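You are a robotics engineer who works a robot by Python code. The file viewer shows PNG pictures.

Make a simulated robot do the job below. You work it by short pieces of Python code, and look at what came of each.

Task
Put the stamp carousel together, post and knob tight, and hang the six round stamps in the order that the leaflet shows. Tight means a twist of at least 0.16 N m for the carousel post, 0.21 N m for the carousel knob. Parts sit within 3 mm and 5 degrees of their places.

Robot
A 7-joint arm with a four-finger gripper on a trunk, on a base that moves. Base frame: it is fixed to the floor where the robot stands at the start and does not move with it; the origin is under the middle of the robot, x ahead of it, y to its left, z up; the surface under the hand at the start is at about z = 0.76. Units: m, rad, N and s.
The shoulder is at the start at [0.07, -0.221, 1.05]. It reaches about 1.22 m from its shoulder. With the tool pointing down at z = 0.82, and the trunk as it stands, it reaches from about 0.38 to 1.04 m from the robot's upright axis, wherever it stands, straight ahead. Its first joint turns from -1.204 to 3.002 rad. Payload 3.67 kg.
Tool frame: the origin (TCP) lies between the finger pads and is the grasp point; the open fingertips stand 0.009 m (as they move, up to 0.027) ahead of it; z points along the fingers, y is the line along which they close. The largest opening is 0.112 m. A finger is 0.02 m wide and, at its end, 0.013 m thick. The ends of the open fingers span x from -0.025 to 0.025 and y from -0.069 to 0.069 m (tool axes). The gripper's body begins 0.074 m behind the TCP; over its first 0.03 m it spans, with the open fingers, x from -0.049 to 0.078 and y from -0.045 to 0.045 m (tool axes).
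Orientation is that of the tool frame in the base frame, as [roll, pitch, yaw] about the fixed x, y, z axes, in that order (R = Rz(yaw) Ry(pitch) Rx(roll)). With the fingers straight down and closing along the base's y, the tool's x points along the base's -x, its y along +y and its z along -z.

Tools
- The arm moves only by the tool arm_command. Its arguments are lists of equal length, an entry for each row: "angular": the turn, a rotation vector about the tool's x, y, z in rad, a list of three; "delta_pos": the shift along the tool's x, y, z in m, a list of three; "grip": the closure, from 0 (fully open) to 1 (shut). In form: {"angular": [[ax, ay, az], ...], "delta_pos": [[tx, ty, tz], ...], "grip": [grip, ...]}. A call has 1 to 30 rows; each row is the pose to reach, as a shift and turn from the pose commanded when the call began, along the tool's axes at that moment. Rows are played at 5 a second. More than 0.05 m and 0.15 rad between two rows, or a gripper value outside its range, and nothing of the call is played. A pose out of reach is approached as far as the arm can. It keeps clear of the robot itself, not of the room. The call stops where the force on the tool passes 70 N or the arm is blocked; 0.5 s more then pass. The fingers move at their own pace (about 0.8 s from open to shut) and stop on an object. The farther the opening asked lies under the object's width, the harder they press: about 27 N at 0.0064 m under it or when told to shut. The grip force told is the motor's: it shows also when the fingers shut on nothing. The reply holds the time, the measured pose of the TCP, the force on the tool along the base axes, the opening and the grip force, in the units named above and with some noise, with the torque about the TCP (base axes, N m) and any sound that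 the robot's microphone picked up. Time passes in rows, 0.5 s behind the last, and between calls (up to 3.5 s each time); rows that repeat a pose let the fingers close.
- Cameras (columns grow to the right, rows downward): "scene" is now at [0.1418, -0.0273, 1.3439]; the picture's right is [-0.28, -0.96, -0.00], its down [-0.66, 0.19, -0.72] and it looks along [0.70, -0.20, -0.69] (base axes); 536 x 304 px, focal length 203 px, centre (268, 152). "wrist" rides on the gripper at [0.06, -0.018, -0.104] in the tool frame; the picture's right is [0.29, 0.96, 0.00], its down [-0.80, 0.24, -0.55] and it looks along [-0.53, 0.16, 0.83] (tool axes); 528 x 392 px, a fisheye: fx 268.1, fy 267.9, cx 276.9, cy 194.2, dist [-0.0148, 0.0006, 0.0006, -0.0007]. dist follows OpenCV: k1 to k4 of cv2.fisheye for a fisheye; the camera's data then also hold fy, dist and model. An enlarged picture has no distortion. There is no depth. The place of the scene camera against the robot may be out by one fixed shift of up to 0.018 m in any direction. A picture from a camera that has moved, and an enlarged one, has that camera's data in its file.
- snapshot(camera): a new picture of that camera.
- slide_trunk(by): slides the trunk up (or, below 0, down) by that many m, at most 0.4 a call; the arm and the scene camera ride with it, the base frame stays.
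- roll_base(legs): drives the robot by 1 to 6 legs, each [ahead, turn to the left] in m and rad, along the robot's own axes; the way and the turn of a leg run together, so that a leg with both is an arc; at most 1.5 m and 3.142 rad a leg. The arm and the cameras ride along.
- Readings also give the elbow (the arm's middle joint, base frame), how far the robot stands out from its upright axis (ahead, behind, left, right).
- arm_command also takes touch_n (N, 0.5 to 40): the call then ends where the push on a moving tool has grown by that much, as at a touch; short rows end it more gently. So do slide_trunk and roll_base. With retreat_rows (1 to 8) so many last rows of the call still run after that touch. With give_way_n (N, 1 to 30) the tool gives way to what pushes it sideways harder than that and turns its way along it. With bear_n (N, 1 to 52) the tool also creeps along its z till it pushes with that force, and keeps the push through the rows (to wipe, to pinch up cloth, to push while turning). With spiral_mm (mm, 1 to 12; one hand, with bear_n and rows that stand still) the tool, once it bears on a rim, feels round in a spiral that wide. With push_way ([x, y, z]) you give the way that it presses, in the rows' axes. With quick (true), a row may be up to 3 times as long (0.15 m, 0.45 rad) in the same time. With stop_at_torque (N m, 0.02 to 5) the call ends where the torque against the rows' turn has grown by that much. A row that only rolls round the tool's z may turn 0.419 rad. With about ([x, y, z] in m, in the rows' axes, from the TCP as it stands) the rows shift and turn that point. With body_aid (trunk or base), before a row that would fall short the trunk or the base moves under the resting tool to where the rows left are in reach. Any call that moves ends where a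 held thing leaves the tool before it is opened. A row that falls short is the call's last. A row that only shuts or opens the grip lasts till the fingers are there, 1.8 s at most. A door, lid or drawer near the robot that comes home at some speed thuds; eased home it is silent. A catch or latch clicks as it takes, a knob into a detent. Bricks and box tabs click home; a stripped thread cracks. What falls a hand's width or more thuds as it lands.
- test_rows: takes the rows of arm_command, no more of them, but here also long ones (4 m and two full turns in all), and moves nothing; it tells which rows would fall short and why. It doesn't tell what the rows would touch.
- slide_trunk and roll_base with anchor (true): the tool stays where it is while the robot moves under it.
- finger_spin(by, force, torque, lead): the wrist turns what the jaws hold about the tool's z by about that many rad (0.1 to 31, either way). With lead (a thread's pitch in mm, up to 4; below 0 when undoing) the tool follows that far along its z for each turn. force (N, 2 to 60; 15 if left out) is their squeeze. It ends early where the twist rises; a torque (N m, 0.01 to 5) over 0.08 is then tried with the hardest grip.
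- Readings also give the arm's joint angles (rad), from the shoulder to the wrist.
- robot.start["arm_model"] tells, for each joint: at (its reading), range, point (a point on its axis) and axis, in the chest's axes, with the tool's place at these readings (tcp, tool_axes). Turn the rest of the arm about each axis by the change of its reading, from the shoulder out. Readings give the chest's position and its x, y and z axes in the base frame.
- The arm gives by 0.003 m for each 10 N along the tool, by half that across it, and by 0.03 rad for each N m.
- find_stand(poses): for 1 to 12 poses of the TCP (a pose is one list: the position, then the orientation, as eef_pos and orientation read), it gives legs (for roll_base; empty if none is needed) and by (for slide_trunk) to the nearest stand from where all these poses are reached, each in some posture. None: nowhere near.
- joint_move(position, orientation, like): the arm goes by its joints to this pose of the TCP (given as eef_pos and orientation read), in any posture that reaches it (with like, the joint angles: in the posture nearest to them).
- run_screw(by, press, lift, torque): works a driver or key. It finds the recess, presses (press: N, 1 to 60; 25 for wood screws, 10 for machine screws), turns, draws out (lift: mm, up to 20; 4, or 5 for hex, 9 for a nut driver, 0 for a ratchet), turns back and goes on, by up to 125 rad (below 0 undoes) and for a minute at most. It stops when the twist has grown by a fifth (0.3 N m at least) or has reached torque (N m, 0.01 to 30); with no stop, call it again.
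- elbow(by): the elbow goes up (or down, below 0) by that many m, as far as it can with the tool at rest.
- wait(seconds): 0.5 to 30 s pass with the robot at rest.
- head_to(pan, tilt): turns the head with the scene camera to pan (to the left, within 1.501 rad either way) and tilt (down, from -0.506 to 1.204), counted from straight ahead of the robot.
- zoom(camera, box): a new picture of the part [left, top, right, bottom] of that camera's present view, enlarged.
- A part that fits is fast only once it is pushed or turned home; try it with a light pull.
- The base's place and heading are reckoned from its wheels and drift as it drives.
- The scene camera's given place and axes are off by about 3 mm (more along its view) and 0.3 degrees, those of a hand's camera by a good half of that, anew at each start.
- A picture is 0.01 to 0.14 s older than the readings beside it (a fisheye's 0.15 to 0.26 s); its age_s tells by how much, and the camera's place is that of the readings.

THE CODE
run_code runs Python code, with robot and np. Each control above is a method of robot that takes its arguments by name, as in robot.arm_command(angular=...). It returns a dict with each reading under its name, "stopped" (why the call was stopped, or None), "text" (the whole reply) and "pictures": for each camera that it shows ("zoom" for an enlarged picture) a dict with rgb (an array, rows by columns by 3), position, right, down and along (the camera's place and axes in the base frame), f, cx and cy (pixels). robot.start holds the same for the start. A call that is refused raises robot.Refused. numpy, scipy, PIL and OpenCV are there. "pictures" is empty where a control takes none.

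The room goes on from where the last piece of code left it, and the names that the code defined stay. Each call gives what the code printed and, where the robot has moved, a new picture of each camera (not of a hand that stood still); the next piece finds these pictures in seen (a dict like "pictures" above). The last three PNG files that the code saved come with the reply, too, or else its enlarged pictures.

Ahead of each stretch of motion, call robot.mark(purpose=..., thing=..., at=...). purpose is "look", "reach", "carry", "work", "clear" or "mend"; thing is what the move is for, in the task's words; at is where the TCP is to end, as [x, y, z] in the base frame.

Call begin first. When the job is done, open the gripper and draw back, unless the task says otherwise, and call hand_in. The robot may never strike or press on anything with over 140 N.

Request:
begin()

```text
The code runs in /workdir/runs/start0.
time_s: 0.0
eef_pos: [0.5386, -0.0, 1.0603]
orientation: [-3.141, 0.001, 3.141]
wrist_force: [0.1, -0.3, -0.1]
wrist_torque: [0.01, -0.01, -0.01]
grip_width: 0.1119
grasp_force: 0.0
joint angles: [2.346, 0.534, 1.22, 2.087, 2.192, 1.347, -1.78]
elbow: [0.413, -0.4567, 1.3692]
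trunk travel left (down, up): [-0.498, 0.342]
robot x, y, heading: [0.0052, -0.0006, 0.004]
stands out: [0.59, 0.28, 0.3, 0.543]
chest position: [0.0008, -0.0005, 1.0503]
chest axes: [[1.0, 0.0, -0.0002], [0.0, 1.0, 0.0003], [0.0002, -0.0003, 1.0]]
head pan, tilt: [-0.284, 0.759]
at 0 s; pictures: scene, wrist
```

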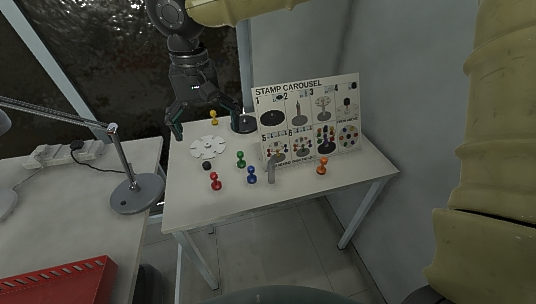

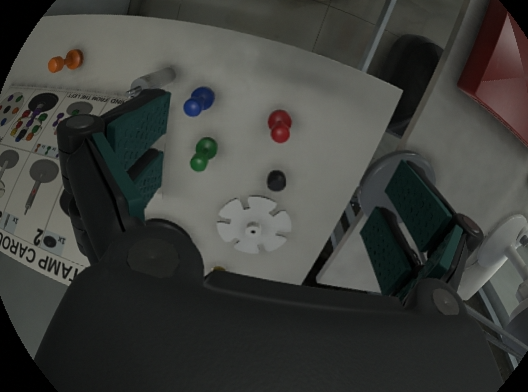

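```python
from PIL import Image
import json
print({k:v for k,v in robot.start.items() if k not in('pictures','text')})
def Z(cam,box,name):
    r=robot.zoom(camera=cam,box=box)
    p=r['pictures']['zoom']
    Image.fromarray(p['rgb']).save(name)
    print(name,p['rgb'].shape,{k:v for k,v in p.items() if k!='rgb'})
    return p
z1=Z('scene',[248,68,368,172],'z1.png')
z2=Z('scene',[175,100,285,200],'z2.png')
z3=Z('scene',[305,115,365,160],'z3.png')
```

```text
{'stopped': None, 'time_s': 0.0, 'eef_pos': [0.5386, -0.0, 1.0603], 'orientation': [-3.141, 0.001, 3.141], 'wrist_force': [0.1, -0.3, -0.1], 'wrist_torque': [0.01, -0.01, -0.01], 'grip_width': 0.1119, 'grasp_force': 0.0, 'joint angles': [2.346, 0.534, 1.22, 2.087, 2.192, 1.347, -1.78], 'elbow': [0.413, -0.4567, 1.3692], 'trunk travel left (down, up)': [-0.498, 0.342], 'robot x, y, heading': [0.0052, -0.0006, 0.004], 'stands out': [0.59, 0.28, 0.3, 0.543], 'chest position': [0.0008, -0.0005, 1.0503], 'chest axes': [[1.0, 0.0, -0.0002], [0.0, 1.0, 0.0003], [0.0002, -0.0003, 1.0]], 'head pan, tilt': [-0.284, 0.759], 'arm_model': {'at': [2.34642, 0.53337, 1.21929, 2.08811, 2.19283, 1.34739, -1.77971], 'range': [[-1.15192, 2.96706], [-0.40143, 2.56563], [-2.56563, 2.56563], [0.03491, 2.51327], [-2.86234, 2.86234], [-2.00713, 2.00713], [-3.00197, 3.00197]], 'point': [[0.0698, -0.1358, 0.0001], [0.0698, -0.2211, 0.0002], [0.1657, -0.3004, 0.0943], [0.4107, -0.4559, 0.3171], [0.4718, -0.3109, 0.3038], [0.5376, 0.0005, 0.2315], [0.5376, 0.0005, 0.1765]], 'axis': [[0.0, -1.0, 0.0003], [0.7003, -0.0002, -0.7138], [0.6147, -0.5083, 0.6032], [-0.5326, 0.2967, 0.7927], [0.2017, 0.9541, -0.2215], [-0.9784, 0.2069, 0.0002], [-0.0002, 0.0001, -1.0]], 'slides': [False, False, False, False, False, False, False], 'tcp': [0.5376, 0.0005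, 0.01], 'tool_axes': [[-1.0, -0.0005, 0.0002], [-0.0005, 1.0, 0.0001], [-0.0002, 0.0001, -1.0]]}}
z1.png (304, 536, 3) {'position': array([ 0.1418, -0.0273,  1.3439]), 'right': array([-2.809e-01, -9.597e-01, -3.000e-04]), 'down': array([-0.6611,  0.1937, -0.7249]), 'along': array([ 0.6957, -0.2034, -0.6889]), 'f': 593.2, 'cx': 151.1, 'cy': 245.5, 'age_s': 0.036}
z2.png (304, 536, 3) {'position': array([ 0.1418, -0.0273,  1.3439]), 'right': array([-2.809e-01, -9.597e-01, -3.000e-04]), 'down': array([-0.6611,  0.1937, -0.7249]), 'along': array([ 0.6957, -0.2034, -0.6889]), 'f': 617.0, 'cx': 383.5, 'cy': 158.1, 'age_s': 0.036}
z3.png (304, 536, 3) {'position': array([ 0.1418, -0.0273,  1.3439]), 'right': array([-2.809e-01, -9.597e-01, -3.000e-04]), 'down': array([-0.6611,  0.1937, -0.7249]), 'along': array([ 0.6957, -0.2034, -0.6889]), 'f': 1371.0, 'cx': -184.6, 'cy': 250.0, 'age_s': 0.036}
at 0 s; pictures: z1.png, z2.png, z3.png
```

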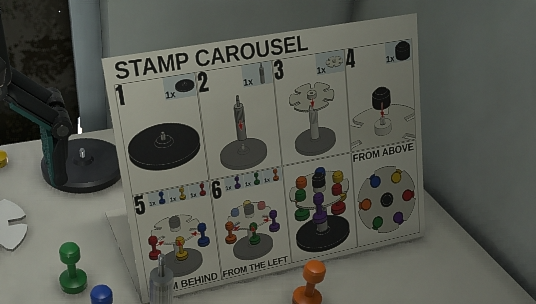

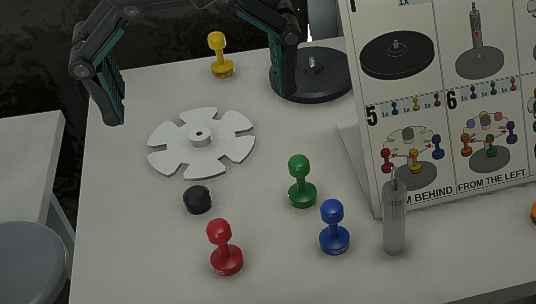

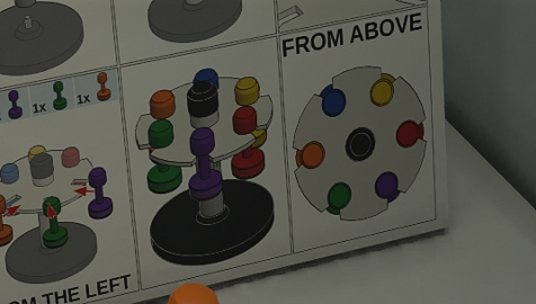

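```python
def ZZ(cam,boxes,name,cols=2):
    ps=[robot.zoom(camera=cam,box=b)['pictures']['zoom'] for b in boxes]
    ims=[p['rgb'] for p in ps]
    while len(ims)%cols: ims.append(np.zeros_like(ims[0]))
    im=np.vstack([np.hstack(ims[i:i+cols]) for i in range(0,len(ims),cols)])
    Image.fromarray(im).save(name)
    return ps
a=ZZ('scene',[[250,85,320,135],[300,75,370,125],[250,125,320,170],[300,115,370,160]],'z1.png')
b=ZZ('scene',[[200,100,270,140],[180,128,245,165],[195,145,265,195],[250,145,335,192]],'z2.png')
c=ZZ('wrist',[[200,160,310,270],[120,50,230,180],[0,30,150,140],[0,120,140,290]],'z3.png')
```

```text
at 0 s; pictures: z1.png, z2.png, z3.png
```

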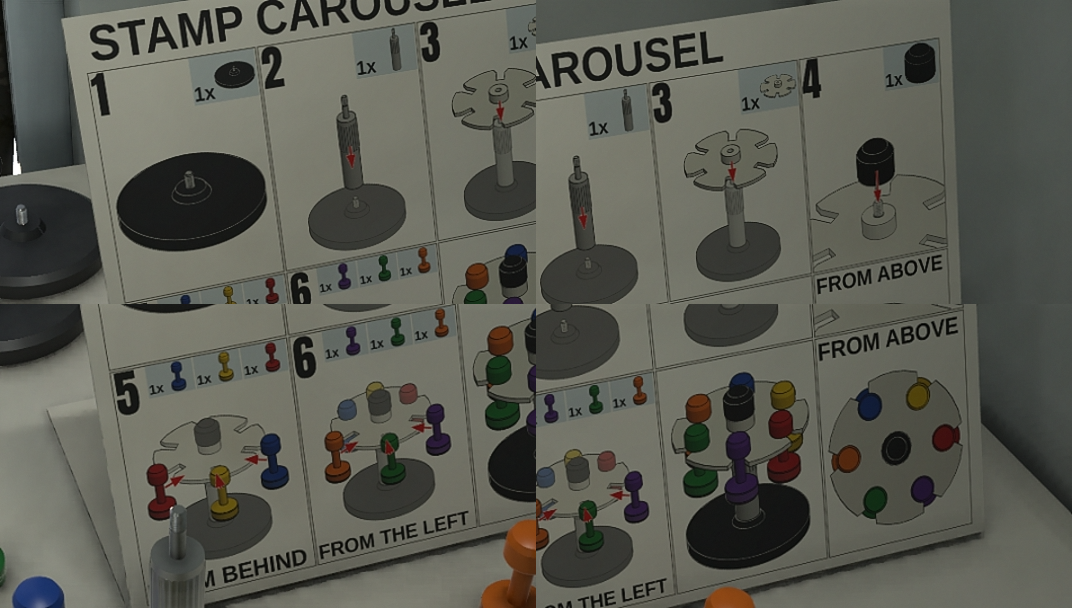

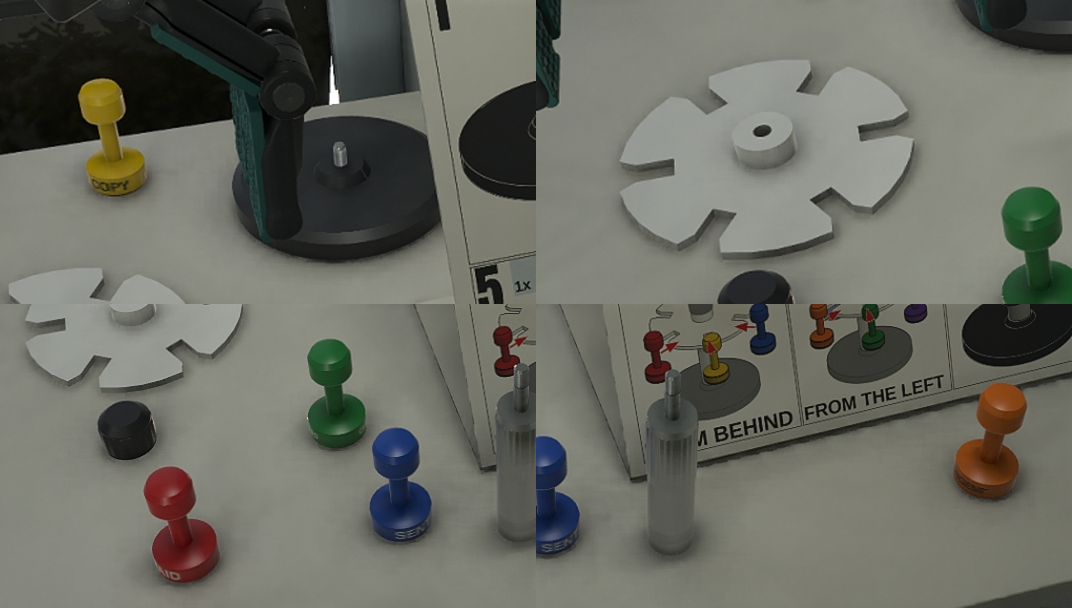

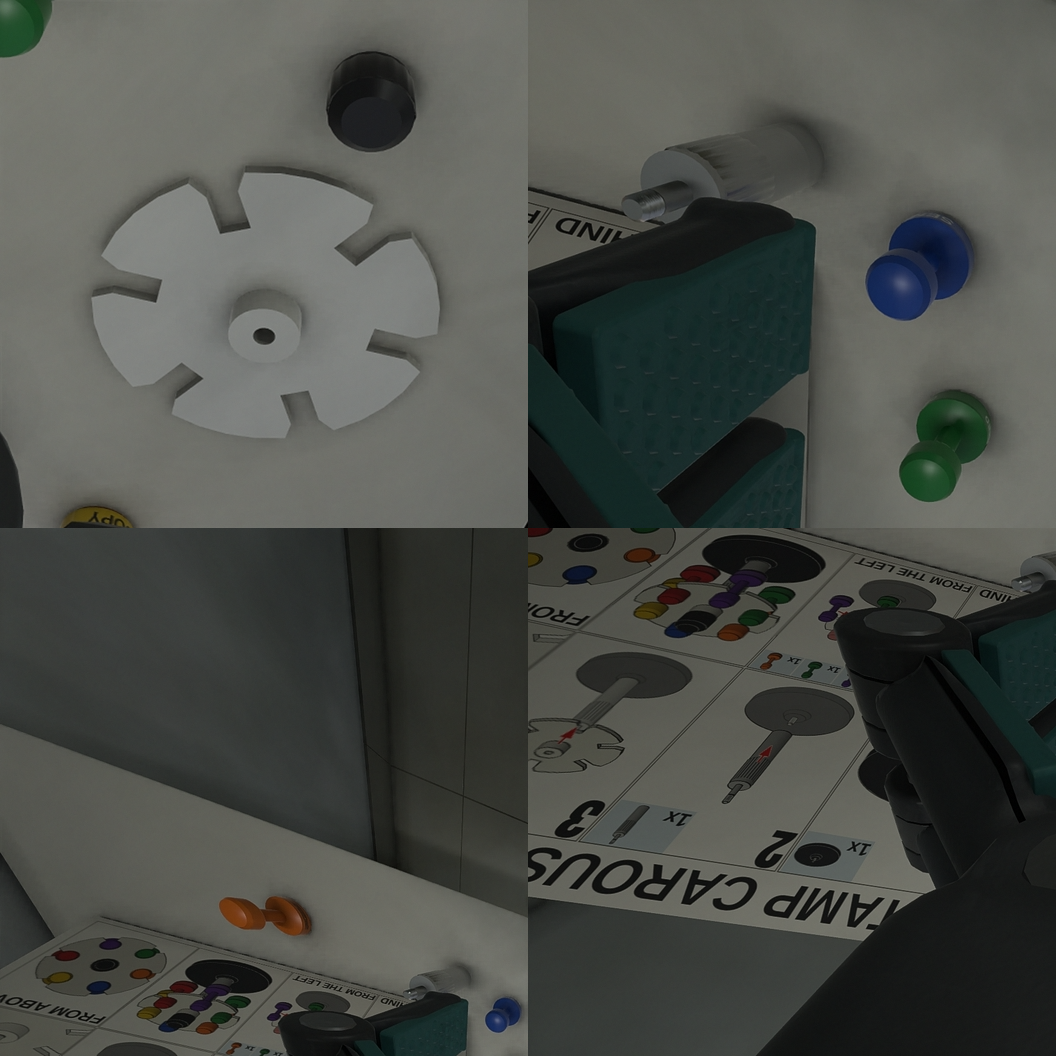

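```python
import cv2
from scipy.spatial.transform import Rotation as Rot
np.set_printoptions(precision=4,suppress=True,linewidth=160)
def ray(p,u,v):
    if p.get('dist') is not None and p.get('model') is not None:
        K=np.array([[p['f'],0,p['cx']],[0,p.get('fy',p['f']),p['cy']],[0,0,1.]])
        x,y=cv2.fisheye.undistortPoints(np.array([[[u,v]]],float),K,np.array(p['dist'],float))[0,0]
    else:
        x=(u-p['cx'])/p['f'];y=(v-p['cy'])/p.get('fy',p['f'])
    d=np.array(p['along'])+x*np.array(p['right'])+y*np.array(p['down'])
    return np.array(p['position']),d/np.linalg.norm(d)
def onz(p,u,v,z):
    o,d=ray(p,u,v);return o+d*(z-o[2])/d[2]
def tri(rs):
    A=np.zeros((3,3));b=np.zeros(3)
    for o,d in rs:
        M=np.eye(3)-np.outer(d,d);A+=M;b+=M@o
    x=np.linalg.solve(A,b)
    return x,[float(np.linalg.norm(np.cross(x-o,d))) for o,d in rs]
def proj(p,X):
    X=np.atleast_2d(X)-np.array(p['position'])
    c=np.stack([X@np.array(p['right']),X@np.array(p['down']),X@np.array(p['along'])],1)
    if p.get('dist') is not None and p.get('model') is not None:
        K=np.array([[p['f'],0,p['cx']],[0,p.get('fy',p['f']),p['cy']],[0,0,1.]])
        return cv2.fisheye.distortPoints((c[:,:2]/c[:,2:])[None],K,np.array(p['dist'],float))[0]
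    return np.stack([p['cx']+p['f']*c[:,0]/c[:,2],p['cy']+p.get('fy',p['f'])*c[:,1]/c[:,2]],1)
for p in c: print({k:v for k,v in p.items() if k!='rgb'},p['rgb'].shape)
print({k:v for k,v in robot.start['pictures']['wrist'].items() if k!='rgb'})
print('disc hub top',tri([ray(b[1],762-536,131),ray(c[0],264,336)]))
print('post top',tri([ray(b[3],673-536,374-304),ray(c[1],634-528,207)]))
print('blue top',tri([ray(b[2],396,444-304),ray(c[1],896-528,287)]))
print('green top',tri([ray(b[2],329,353-304),ray(c[1],928-528,476)]))
print('knob top',tri([ray(b[2],124,421-304),ray(c[0],371,120)]))
print('disc corner',tri([ray(b[1],721-536,251),ray(c[0],246,172)]))
print('disc corner',tri([ray(b[1],831-536,229),ray(c[0],246,172)]))
print('disc corner',tri([ray(b[1],721-536,251),ray(c[0],372,210)]))
s0=robot.start['pictures']['scene'];w0=robot.start['pictures']['wrist']
Image.fromarray(s0['rgb']).resize((1608,912),Image.LANCZOS).save('s.png')
Image.fromarray(w0['rgb']).resize((1056,784),Image.LANCZOS).save('w.png')
```

```text
{'position': array([ 0.4777, -0.0196,  1.1629]), 'right': array([-0.2881,  0.9576,  0.0019]), 'down': array([0.7974, 0.2388, 0.5543]), 'along': array([ 0.5303,  0.1612, -0.8324]), 'f': 1221.2, 'cx': 371.6, 'cy': 161.4, 'age_s': 0.188} (528, 528, 3)
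{'position': array([ 0.4777, -0.0196,  1.1629]), 'right': array([-0.2881,  0.9576,  0.0019]), 'down': array([0.7974, 0.2388, 0.5543]), 'along': array([ 0.5303,  0.1612, -0.8324]), 'f': 816.3, 'cx': 647.0, 'cy': 571.6, 'age_s': 0.188} (528, 528, 3)
{'position': array([ 0.4777, -0.0196,  1.1629]), 'right': array([-0.2881,  0.9576,  0.0019]), 'down': array([0.7974, 0.2388, 0.5543]), 'along': array([ 0.5303,  0.1612, -0.8324]), 'f': 274.8, 'cx': 589.2, 'cy': 589.2, 'age_s': 0.188} (528, 528, 3)
{'position': array([ 0.4777, -0.0196,  1.1629]), 'right': array([-0.2881,  0.9576,  0.0019]), 'down': array([0.7974, 0.2388, 0.5543]), 'along': array([ 0.5303,  0.1612, -0.8324]), 'f': 389.9, 'cx': 747.4, 'cy': 230.6, 'age_s': 0.188} (528, 528, 3)
{'position': array([ 0.4777, -0.0196,  1.1629]), 'right': array([-0.2881,  0.9576,  0.0019]), 'down': array([0.7974, 0.2388, 0.5543]), 'along': array([ 0.5303,  0.1612, -0.8324]), 'f': 268.1, 'cx': 276.9, 'cy': 194.2, 'fy': 267.9, 'dist': array([-0.0148,  0.0006,  0.0006, -0.0007]), 'model': 'fisheye', 'age_s': 0.188}
disc hub top (array([0.7871, 0.0324, 0.8151]), [0.0007885173620810533, 0.0007885173620809866])
post top (array([ 0.5666, -0.1617,  0.9032]), [0.0025164848640787684, 0.002516484864078762])
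blue top (array([ 0.5864, -0.098 ,  0.8459]), [0.0013843802690405404, 0.0013843802690405038])
green top (array([ 0.659 , -0.0753,  0.8531]), [0.001727849167523757, 0.001727849167523806])
knob top (array([0.6933, 0.0464, 0.7987]), [0.0006864509550678783, 0.0006864509550678456])
disc corner (array([0.6982, 0.0302, 0.8322]), [0.02456027479825064, 0.024560274798250584])
disc corner (array([0.7258, 0.009 , 0.8006]), [0.0002195189831278014, 0.00021951898312779934])
disc corner (array([0.7365, 0.0599, 0.79  ]), [0.0007669767471694594, 0.0007669767471694542])
at 0 s; pictures: s.png, w.png
```

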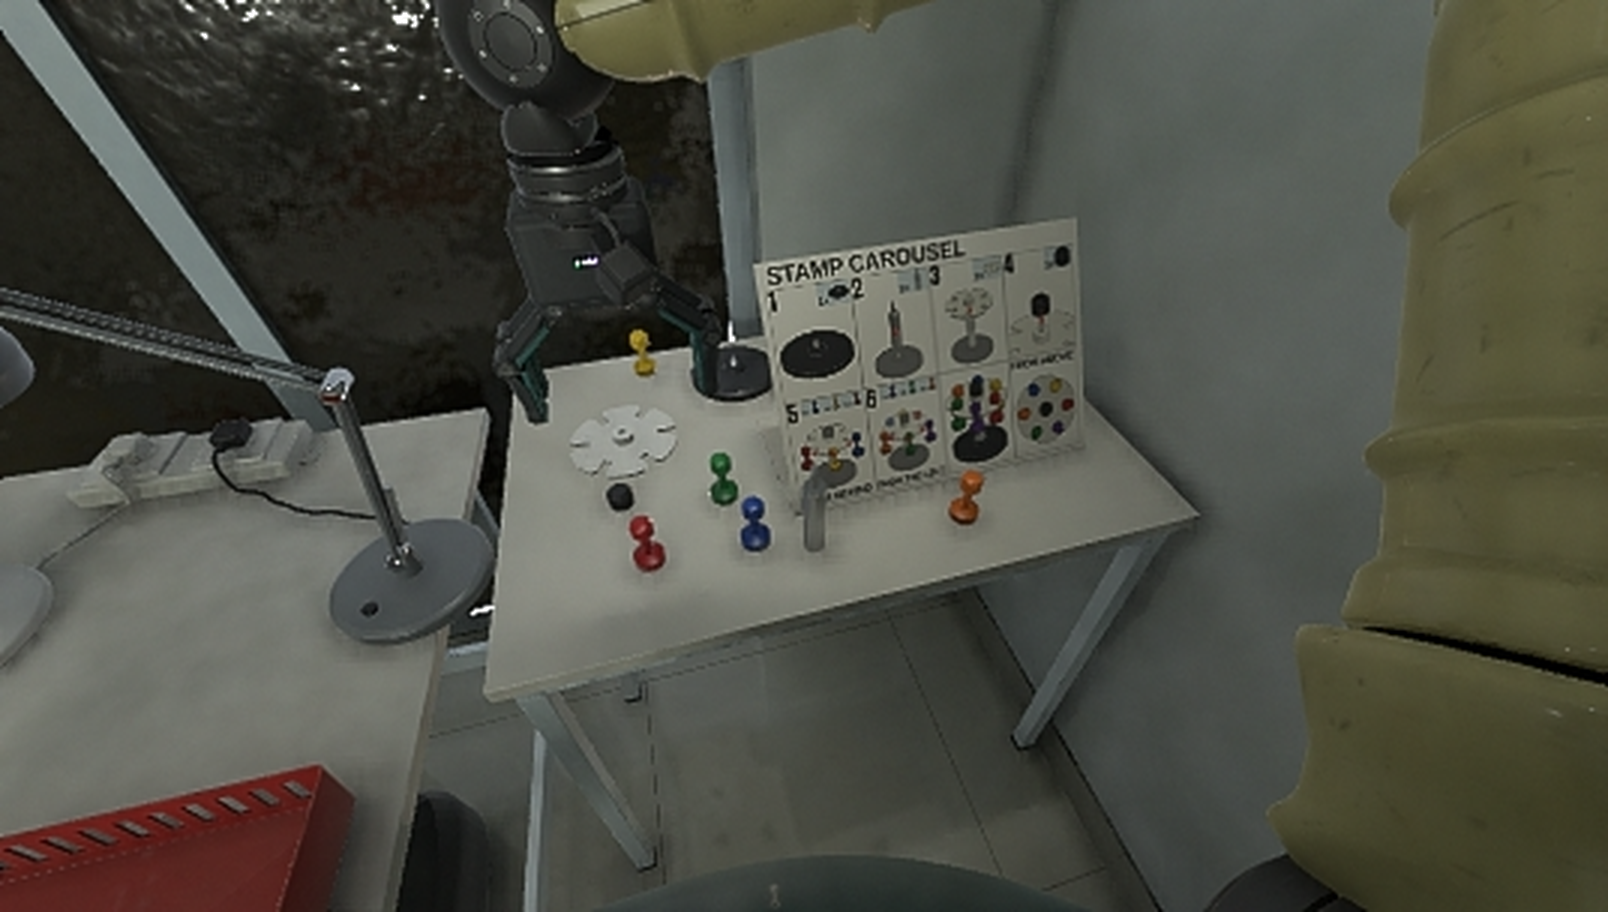

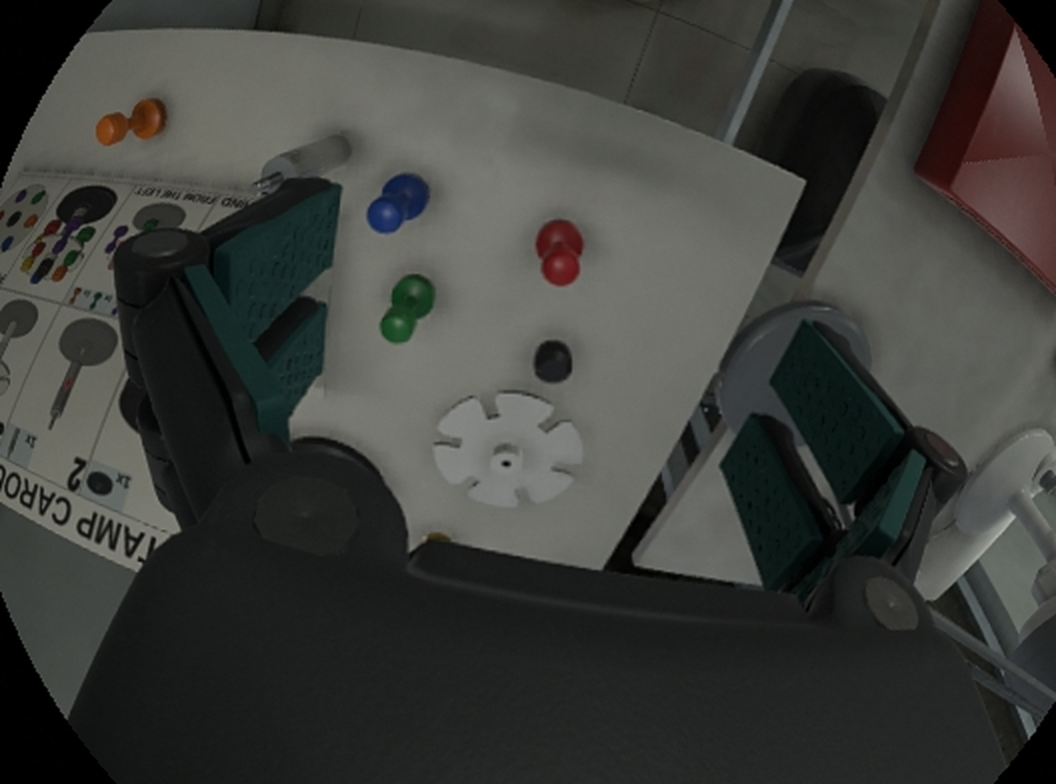

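```python
for n,(u,v) in dict(tFL=(485,692),tFR=(1199,514),tBL=(514,372),lfL=(800,511),lfR=(1084,449),lfBack=(758,432),base=(735,378),yellow=(643,369),orange=(963,515),post=(814,543),blue=(755,541),green=(723,496),red=(649,561),knob=(621,501),disc=(623,441)).items():
    print(n,onz(s0,u/3,v/3,0.77))
for n,(u,v) in dict(tFL=(805,181),lfBack=(322,392),orange=(150,118),post=(338,148),blue=(408,195),green=(414,295),red=(559,241),knob=(553,356),disc=(508,448),lfR=(20,169)).items():
    print('w',n,onz(w0,u/2,v/2,0.76))
d=ZZ('scene',[[150,215,200,245],[245,78,290,105],[345,66,390,92],[375,160,420,186]],'z1.png')
e=ZZ('wrist',[[370,60,440,130],[245,95,315,165],[35,30,105,100],[115,50,185,120]],'z2.png')
```

```text
tFL [0.4889 0.1944 0.77  ]
tFR [ 0.4828 -0.6387  0.77  ]
tBL [1.0394 0.1941 0.77  ]
lfL [ 0.627  -0.1639  0.77  ]
lfR [ 0.6258 -0.5729  0.77  ]
lfBack [ 0.7876 -0.1477  0.77  ]
base [ 0.924  -0.1423  0.77  ]
yellow [ 0.9896 -0.005   0.77  ]
orange [ 0.5638 -0.3563  0.77  ]
post [ 0.5738 -0.166   0.77  ]
blue [ 0.5965 -0.0993  0.77  ]
green [ 0.6792 -0.0764  0.77  ]
red [0.6024 0.0252 0.77  ]
knob [0.7071 0.0496 0.77  ]
disc [0.8223 0.0387 0.77  ]
w tFL [0.4848 0.194  0.76  ]
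w lfBack [ 0.8029 -0.1558  0.76  ]
w orange [ 0.5633 -0.362   0.76  ]
w post [ 0.5685 -0.1654  0.76  ]
w blue [ 0.5947 -0.1012  0.76  ]
w green [ 0.6781 -0.0803  0.76  ]
w red [0.6008 0.0225 0.76  ]
w knob [0.7022 0.048  0.76  ]
w disc [0.8147 0.0356 0.76  ]
w lfR [ 0.6261 -0.5811  0.76  ]
at 0 s; pictures: z1.png, z2.png
```

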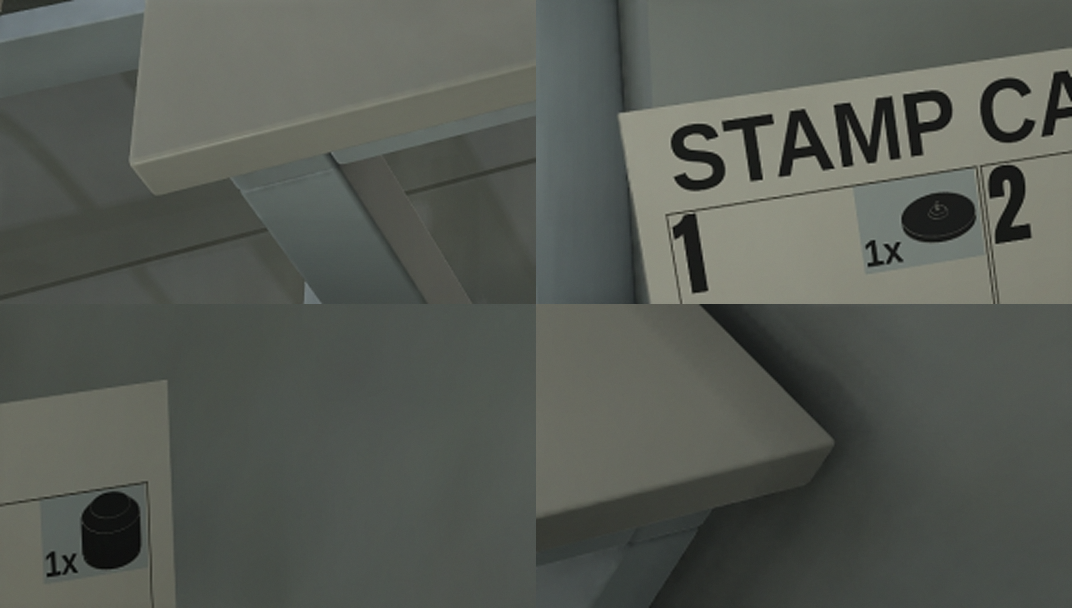

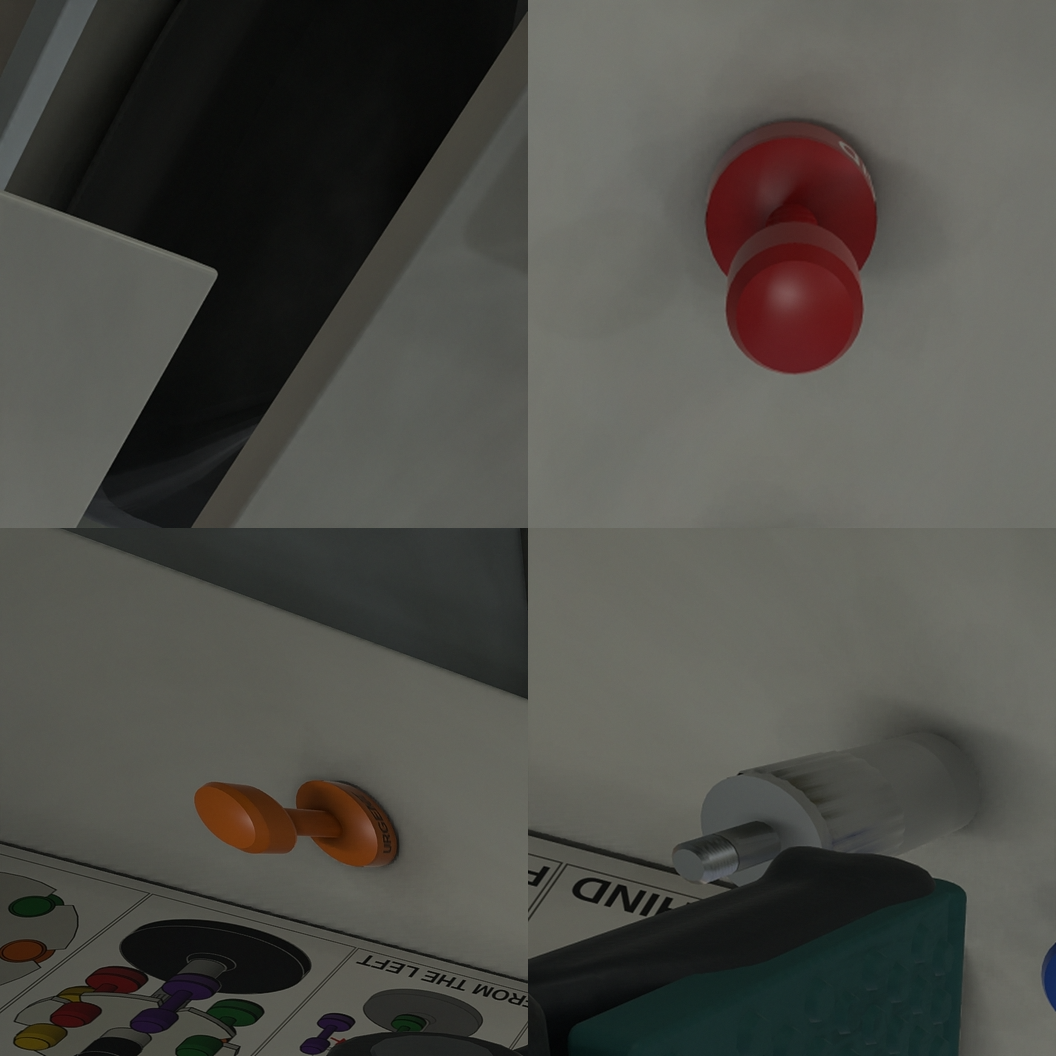

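```python
def ony(p,u,v,y):
    o,d=ray(p,u,v);return o+d*(y-o[1])/d[1]
print('leaflet TL',ony(d[1],619-536,113,-0.164),'TR',ony(d[2],167,380-304,-0.578))
for u,v in [(975,600),(1030,695),(1130,850)]: print('wall foot',onz(s0,u/3,v/3,0))
for u,v in [(470,655),(860,612),(950,592)]: print('window foot',onz(s0,u/3,v/3,0))
print('corner',tri([ray(d[0],131,163),ray(e[0],217,271)]))
print('post top',tri([ray(b[3],673-536,374-304),ray(e[3],690-528,864-528)]))
o=[np.pi,0,np.pi]
print(robot.find_stand(poses=[[1.02,-0.145,0.93]+o,[0.99,0,0.83]+o,[0.563,-0.36,0.83]+o,[0.92,-0.35,0.83]+o,[0.57,-0.165,0.85]+o])['text'])
r=robot.test_rows(angular=[[0,0,0]],delta_pos=[[-0.03,-0.165,0.1]],grip=[0.5]);print(r)
```

```text
leaflet TL [ 0.8294 -0.164   1.0026] TR [ 0.7857 -0.578   1.0292]
wall foot [ 0.8608 -0.6945  0.    ]
wall foot [ 0.5998 -0.6949  0.    ]
wall foot [ 0.2779 -0.7142  0.    ]
window foot [1.0618 0.5338 0.    ]
window foot [ 0.9107 -0.3992  0.    ]
window foot [ 0.9008 -0.6437  0.    ]
corner (array([0.4849, 0.191 , 0.7725]), [0.002719102694378953, 0.0027191026943789694])
post top (array([ 0.5672, -0.162 ,  0.9026]), [0.0023355025494599733, 0.002335502549459961])
legs: [[0.15, 0.0]]
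by: 0.2
{'stopped': None, 'text': 'every row is in reach', 'every row is in reach': '', 'pictures': {}}
at 0 s; pictures: scene, wrist
```

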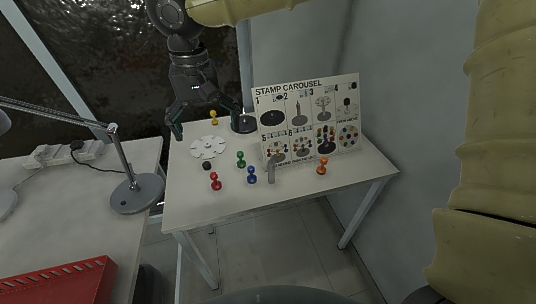

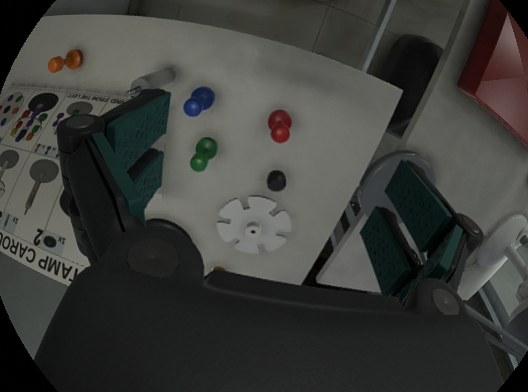

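```python
from scipy.interpolate import PchipInterpolator
S={'r':robot.start,'grip':0.0}
LOG=[]
def Rdown(yaw=0.0):  # yaw about base z, 0 = start orientation
    return Rot.from_euler('z',yaw)*Rot.from_matrix(np.diag([-1.,1,-1]))
def pose(r=None):
    r=r or S['r'];return np.array(r['eef_pos'],float),Rot.from_euler('xyz',r['orientation'])
def yaw_of(R): 
    return (R*Rdown().inv()).as_euler('xyz')
def rep(r,full=False):
    if 'eef_pos' in r: S['r']=r
    LOG.append(r)
    if full: print(r['text']);return r
    p,R=pose(r)
    print('t',r['time_s'],'p',p,'tilt/yaw deg',np.degrees(yaw_of(R)).round(2),'F',r['wrist_force'],'T',r['wrist_torque'],'w',r['grip_width'],'gf',r['grasp_force'],'stop',r['stopped'])
    print('   q',r['joint angles'],'elbow',r['elbow'],{k:v for k,v in r.items() if k not in robot.start})
    return r
def chaikin(P,rad):
    # round corners with quadratic beziers
    out=[P[0]]
    for i in range(1,len(P)-1):
        a,b,c=P[i-1],P[i],P[i+1]
        la=np.linalg.norm((a-b)[:3]);lc=np.linalg.norm((c-b)[:3])
        r_=rad[i-1] if hasattr(rad,'__len__') else rad
        p0=b+(a-b)*min(0.5,r_/max(la,1e-9));p2=b+(c-b)*min(0.5,r_/max(lc,1e-9))
        for t in np.linspace(0,1,12): out.append((1-t)**2*p0+2*t*(1-t)*b+t*t*p2)
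    out.append(P[-1]);return np.array(out)
def plan(wps,v=0.035,w=0.13,rad=0.04,start=None,ramp=2.5):
    # wps: list of (pos, yaw or None, grip or None)
    p0,R0=start or pose()
    y0=yaw_of(R0)[2]
    if 'yaw' in S: y0=S['yaw']+(y0-S['yaw']+np.pi)%(2*np.pi)-np.pi
    P=[np.r_[p0,y0,S['grip']]]
    for wp in wps:
        wp=list(wp)+[None]*(3-len(wp))
        P.append(np.r_[wp[0],P[-1][3] if wp[1] is None else wp[1],P[-1][4] if wp[2] is None else wp[2]])
    C=chaikin(np.array(P),rad)
    D=np.diff(C,axis=0)
    ds=np.maximum(np.linalg.norm(D[:,:3],axis=1)/v,np.abs(D[:,3])/w)+1e-9
    s=np.r_[0,np.cumsum(ds)];L=s[-1]
    n=max(2,int(np.ceil(L+ramp)));ra=min(ramp,n/2)
    tt=np.linspace(0,n,n*20+1);vv=np.minimum(1,np.minimum(tt,n-tt)/ra);ss=np.r_[0,np.cumsum((vv[1:]+vv[:-1])/2)];ss=ss/ss[-1]*L
    q=ss[20::20]
    return np.stack([np.interp(q,s,C[:,k]) for k in range(5)],1)
def torows(Q,p0,R0):
    return dict(angular=[(R0.inv()*Rdown(q[3])).as_rotvec().tolist() for q in Q],delta_pos=[R0.inv().apply(q[:3]-p0).tolist() for q in Q],grip=[float(np.clip(q[4],0,1)) for q in Q])
def go(wps,v=0.035,w=0.13,rad=0.04,test=False,start=None,full=False,**kw):
    Q=plan(wps,v,w,rad,start);p0,R0=start or pose()
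    if test:
        idx=np.unique(np.linspace(0,len(Q)-1,min(30,len(Q))).round().astype(int))
        print(len(Q),robot.test_rows(**torows(Q[idx],p0,R0))['text']);return Q
    i=0
    while i<len(Q):
        ch=Q[i:i+30]
        r=rep(robot.arm_command(**torows(ch,p0,R0),**kw),full)
        S['grip']=float(ch[-1][4]);S['yaw']=float(ch[-1][3]);S['cmd']=(ch[-1][:3].copy(),Rdown(ch[-1][3]))
        if r['stopped']: S['cmd']=None;break
        p0,R0=S['cmd'];i+=30
    return r
def gw(w): return 1-w/0.112
def setgrip(g,n=1,full=False):
    S['grip']=g
    return rep(robot.arm_command(angular=[[0,0,0]]*n,delta_pos=[[0,0,0]]*n,grip=[g]*n),full)
def zat(cam,X,half=30):
    p=robot.snapshot(camera=cam)['pictures'][cam]
    u,v=proj(p,X)[0];H,W=p['rgb'].shape[:2]
    hx=half if cam=='wrist' else half*536/304
    box=[max(0,u-hx),max(0,v-half),min(W,u+hx),min(H,v+half)]
    return robot.zoom(camera=cam,box=[int(round(x)) for x in box])['pictures']['zoom']
def sheet(ps,name,cols=2,gain=1.0):
    ims=[p['rgb'] if isinstance(p,dict) else p for p in ps]
    while len(ims)%cols: ims.append(np.zeros_like(ims[0]))
    im=np.vstack([np.hstack(ims[i:i+cols]) for i in range(0,len(ims),cols)])
    Image.fromarray(np.clip(im*gain,0,255).astype(np.uint8)).save(name)
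go([([0.568,-0.165,0.96],0,gw(0.056))],test=True)
robot.mark(purpose='reach',thing='carousel post',at=[0.568,-0.165,0.86])
r=go([([0.566,-0.16,1.01],0,gw(0.06)),([0.568,-0.165,0.96],0,gw(0.056))])
```

```text
9 every row is in reach
t 2.3 p [ 0.5671 -0.1595  0.9619] tilt/yaw deg [-0.38 -0.29  0.15] F [0.3, 1.5, -0.3] T [-0.01, 0.04, -0.02] w 0.0577 gf 0.0 stop None
   q [2.276, 0.848, 1.047, 2.208, 1.957, 1.346, -1.951] elbow [0.3627, -0.5905, 1.2762] {"joints allow a turn about the tool's z of": [5.76, -1.047], 'the forearm leant on something, up to 46 N': '', 'hardest press of base, trunk or arm so far': '45 N'}
at 2 s; hardest press of base, trunk or arm so far: 45 N; pictures: scene, wrist
```

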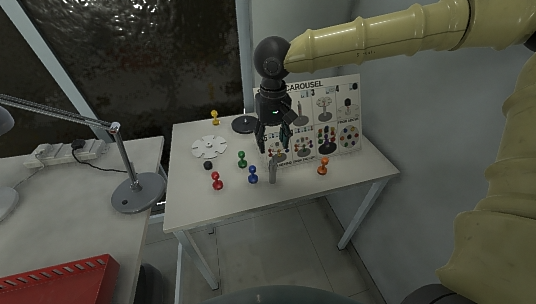

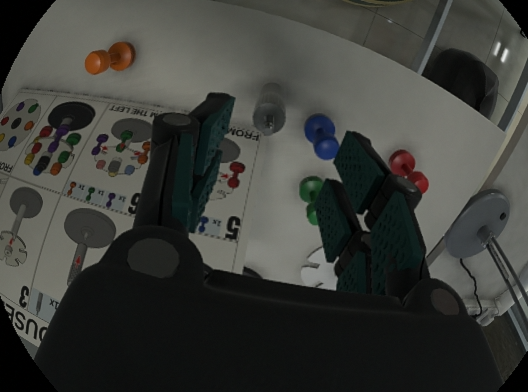

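```python
robot.mark(purpose='mend',thing='elbow away from the wall',at=[0.568,-0.165,0.96])
r=rep(robot.elbow(by=0.2),True)
```

```text
time_s: 4.1
eef_pos: [0.5678, -0.1592, 0.9616]
orientation: [-3.138, 0.001, -3.141]
wrist_force: [-0.5, -0.5, 0.0]
wrist_torque: [-0.02, 0.01, -0.01]
grip_width: 0.0577
grasp_force: 0.1
joint angles: [2.279, 0.843, 1.045, 2.204, 1.963, 1.344, -1.951]
elbow: [0.362, -0.591, 1.2754]
out of reach, approached as far as the arm can: row 1
the forearm leant on something, up to 75 N
trunk travel left (down, up): [-0.498, 0.342]
robot x, y, heading: [0.0052, -0.0006, 0.004]
stands out: [0.623, 0.28, 0.3, 0.675]
chest position: [-0.0022, 0.0043, 1.0493]
chest axes: [[1.0, 0.0002, 0.0008], [-0.0002, 1.0, -0.0048], [-0.0008, 0.0048, 1.0]]
head pan, tilt: [-0.284, 0.759]
hardest press of base, trunk or arm so far: 73 N
stops so far: 1
stopped: the arm was blocked (forearm on something outside); the commanded pose is now the measured one
at 4 s; hardest press of base, trunk or arm so far: 73 N; pictures: scene, wrist
```

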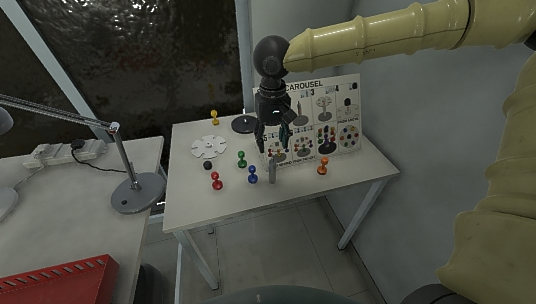

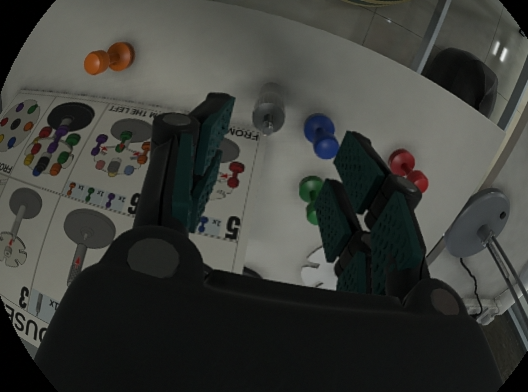

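```python
w1=seen['wrist']
robot.mark(purpose='mend',thing='elbow away from the wall',at=[0.568,-0.09,0.975])
r=rep(robot.arm_command(angular=[[0,0,0]]*3,delta_pos=[[0,0.03,-0.005],[0,0.06,-0.012],[0,0.07,-0.014]],grip=[S['grip']]*3),True)
```

```text
time_s: 5.2
eef_pos: [0.567, -0.0935, 0.9746]
orientation: [3.141, 0.001, -3.14]
wrist_force: [-0.2, 0.2, 0.6]
wrist_torque: [-0.03, -0.01, -0.02]
grip_width: 0.0577
grasp_force: 0.0
joint angles: [2.269, 0.702, 1.096, 2.168, 2.016, 1.307, -1.864]
elbow: [0.4007, -0.5317, 1.3052]
joints allow a turn about the tool's z of: [5.585, -1.222]
the forearm leant on something, up to 69 N
trunk travel left (down, up): [-0.498, 0.342]
robot x, y, heading: [0.0052, -0.0006, 0.004]
stands out: [0.622, 0.28, 0.3, 0.623]
chest position: [-0.0005, 0.0005, 1.0506]
chest axes: [[1.0, -0.0002, 0.0001], [0.0002, 1.0, -0.0002], [-0.0001, 0.0002, 1.0]]
head pan, tilt: [-0.284, 0.759]
hardest press of base, trunk or arm so far: 73 N
stops so far: 1
at 5 s; hardest press of base, trunk or arm so far: 73 N; pictures: scene, wrist
```

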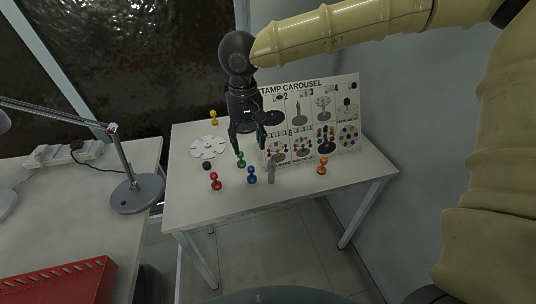

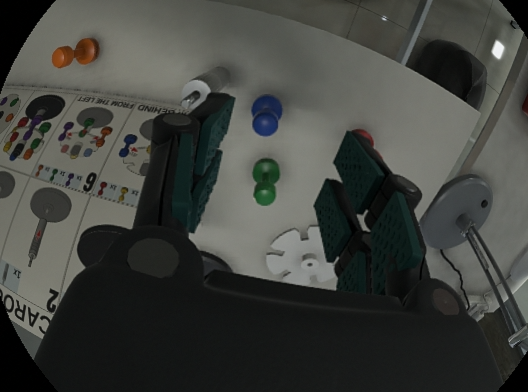

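```python
w2=seen['wrist']
AM=robot.start['arm_model']
PT=np.array(AM['point']);AX=np.array(AM['axis']);AX/=np.linalg.norm(AX,axis=1)[:,None];Q0=np.array(AM['at']);RNG=np.array(AM['range'])
def fk(q):
    R=np.eye(3);t=np.zeros(3);pts=[];axs=[]
    for i in range(7):
        pts.append(R@PT[i]+t);axs.append(R@AX[i])
        Ri=Rot.from_rotvec(AX[i]*(q[i]-Q0[i])).as_matrix();ti=PT[i]-Ri@PT[i]
        t=R@ti+t;R=R@Ri
    return R@np.array(AM['tcp'])+t,R@np.array(AM['tool_axes']).T,np.array(pts),np.array(axs)
def jac(q):
    p,R,pts,axs=fk(q)
    return np.vstack([np.cross(axs,p-pts).T,axs.T])
def ikpath(q,p1,yaw1,n=20,W=np.ones(7)):
    q=np.array(q,float);p0,R0,_,_=fk(q);y0=yaw_of(Rot.from_matrix(R0))[2]
    for s in np.linspace(0,1,n+1)[1:]:
        pt=p0+(p1-p0)*s;Rt=Rdown(y0+(yaw1-y0)*s)
        for it in range(3):
            p,R,_,_=fk(q);e=np.r_[pt-p,(Rt*Rot.from_matrix(R).inv()).as_rotvec()]
            J=jac(q)*W;q=q+W*(J.T@np.linalg.solve(J@J.T+1e-6*np.eye(6),e))
    return q
ch=np.array([0,0,1.0503])
q=ikpath(Q0,np.array([0.568,-0.165,0.96])-ch,0);print(q,fk(q)[2][3]+ch)
for rr in LOG: 
    p,R,pts,_=fk(rr['joint angles']);print(p+rr['chest position'],rr['eef_pos'],pts[3]+rr['chest position'],rr['elbow'])
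robot.mark(purpose='look',thing='room for the elbow and the base',at=list(pose()[0]))
r=robot.head_to(pan=-0.9,tilt=-0.1);h1=r['pictures'].get('scene') or robot.snapshot(camera='scene')['pictures']['scene']
r=robot.head_to(pan=0.7,tilt=1.0);h2=r['pictures'].get('scene') or robot.snapshot(camera='scene')['pictures']['scene']
rep(r)
sheet([cv2.resize(h1['rgb'],None,fx=2,fy=2),cv2.resize(h2['rgb'],None,fx=2,fy=2)],'z1.png',1,1.3)
```

```text
[ 2.2829  0.8443  1.037   2.2043  1.962   1.3403 -1.9529] [ 0.3612 -0.5889  1.2777]
[ 0.5666 -0.1587  0.9591] [0.5671, -0.1595, 0.9619] [ 0.3615 -0.584   1.2742] [0.3627, -0.5905, 1.2762]
[ 0.5653 -0.1589  0.9602] [0.5678, -0.1592, 0.9616] [ 0.3601 -0.584   1.2761] [0.362, -0.591, 1.2754]
[ 0.5667 -0.0933  0.9756] [0.567, -0.0935, 0.9746] [ 0.4002 -0.5315  1.3069] [0.4007, -0.5317, 1.3052]
t 8.8 p [ 0.5681 -0.0948  0.9729] tilt/yaw deg [ 0.15 -0.06  0.09] F [-1.0, 0.3, -0.5] T [0.01, -0.01, 0.02] w 0.0577 gf 0.1 stop None
   q [2.269, 0.703, 1.096, 2.168, 2.016, 1.307, -1.864] elbow [0.4013, -0.5327, 1.3053] {'hardest press of base, trunk or arm so far': '73 N', 'stops so far': 1}
at 9 s; hardest press of base, trunk or arm so far: 73 N; pictures: scene, wrist, z1.png
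```

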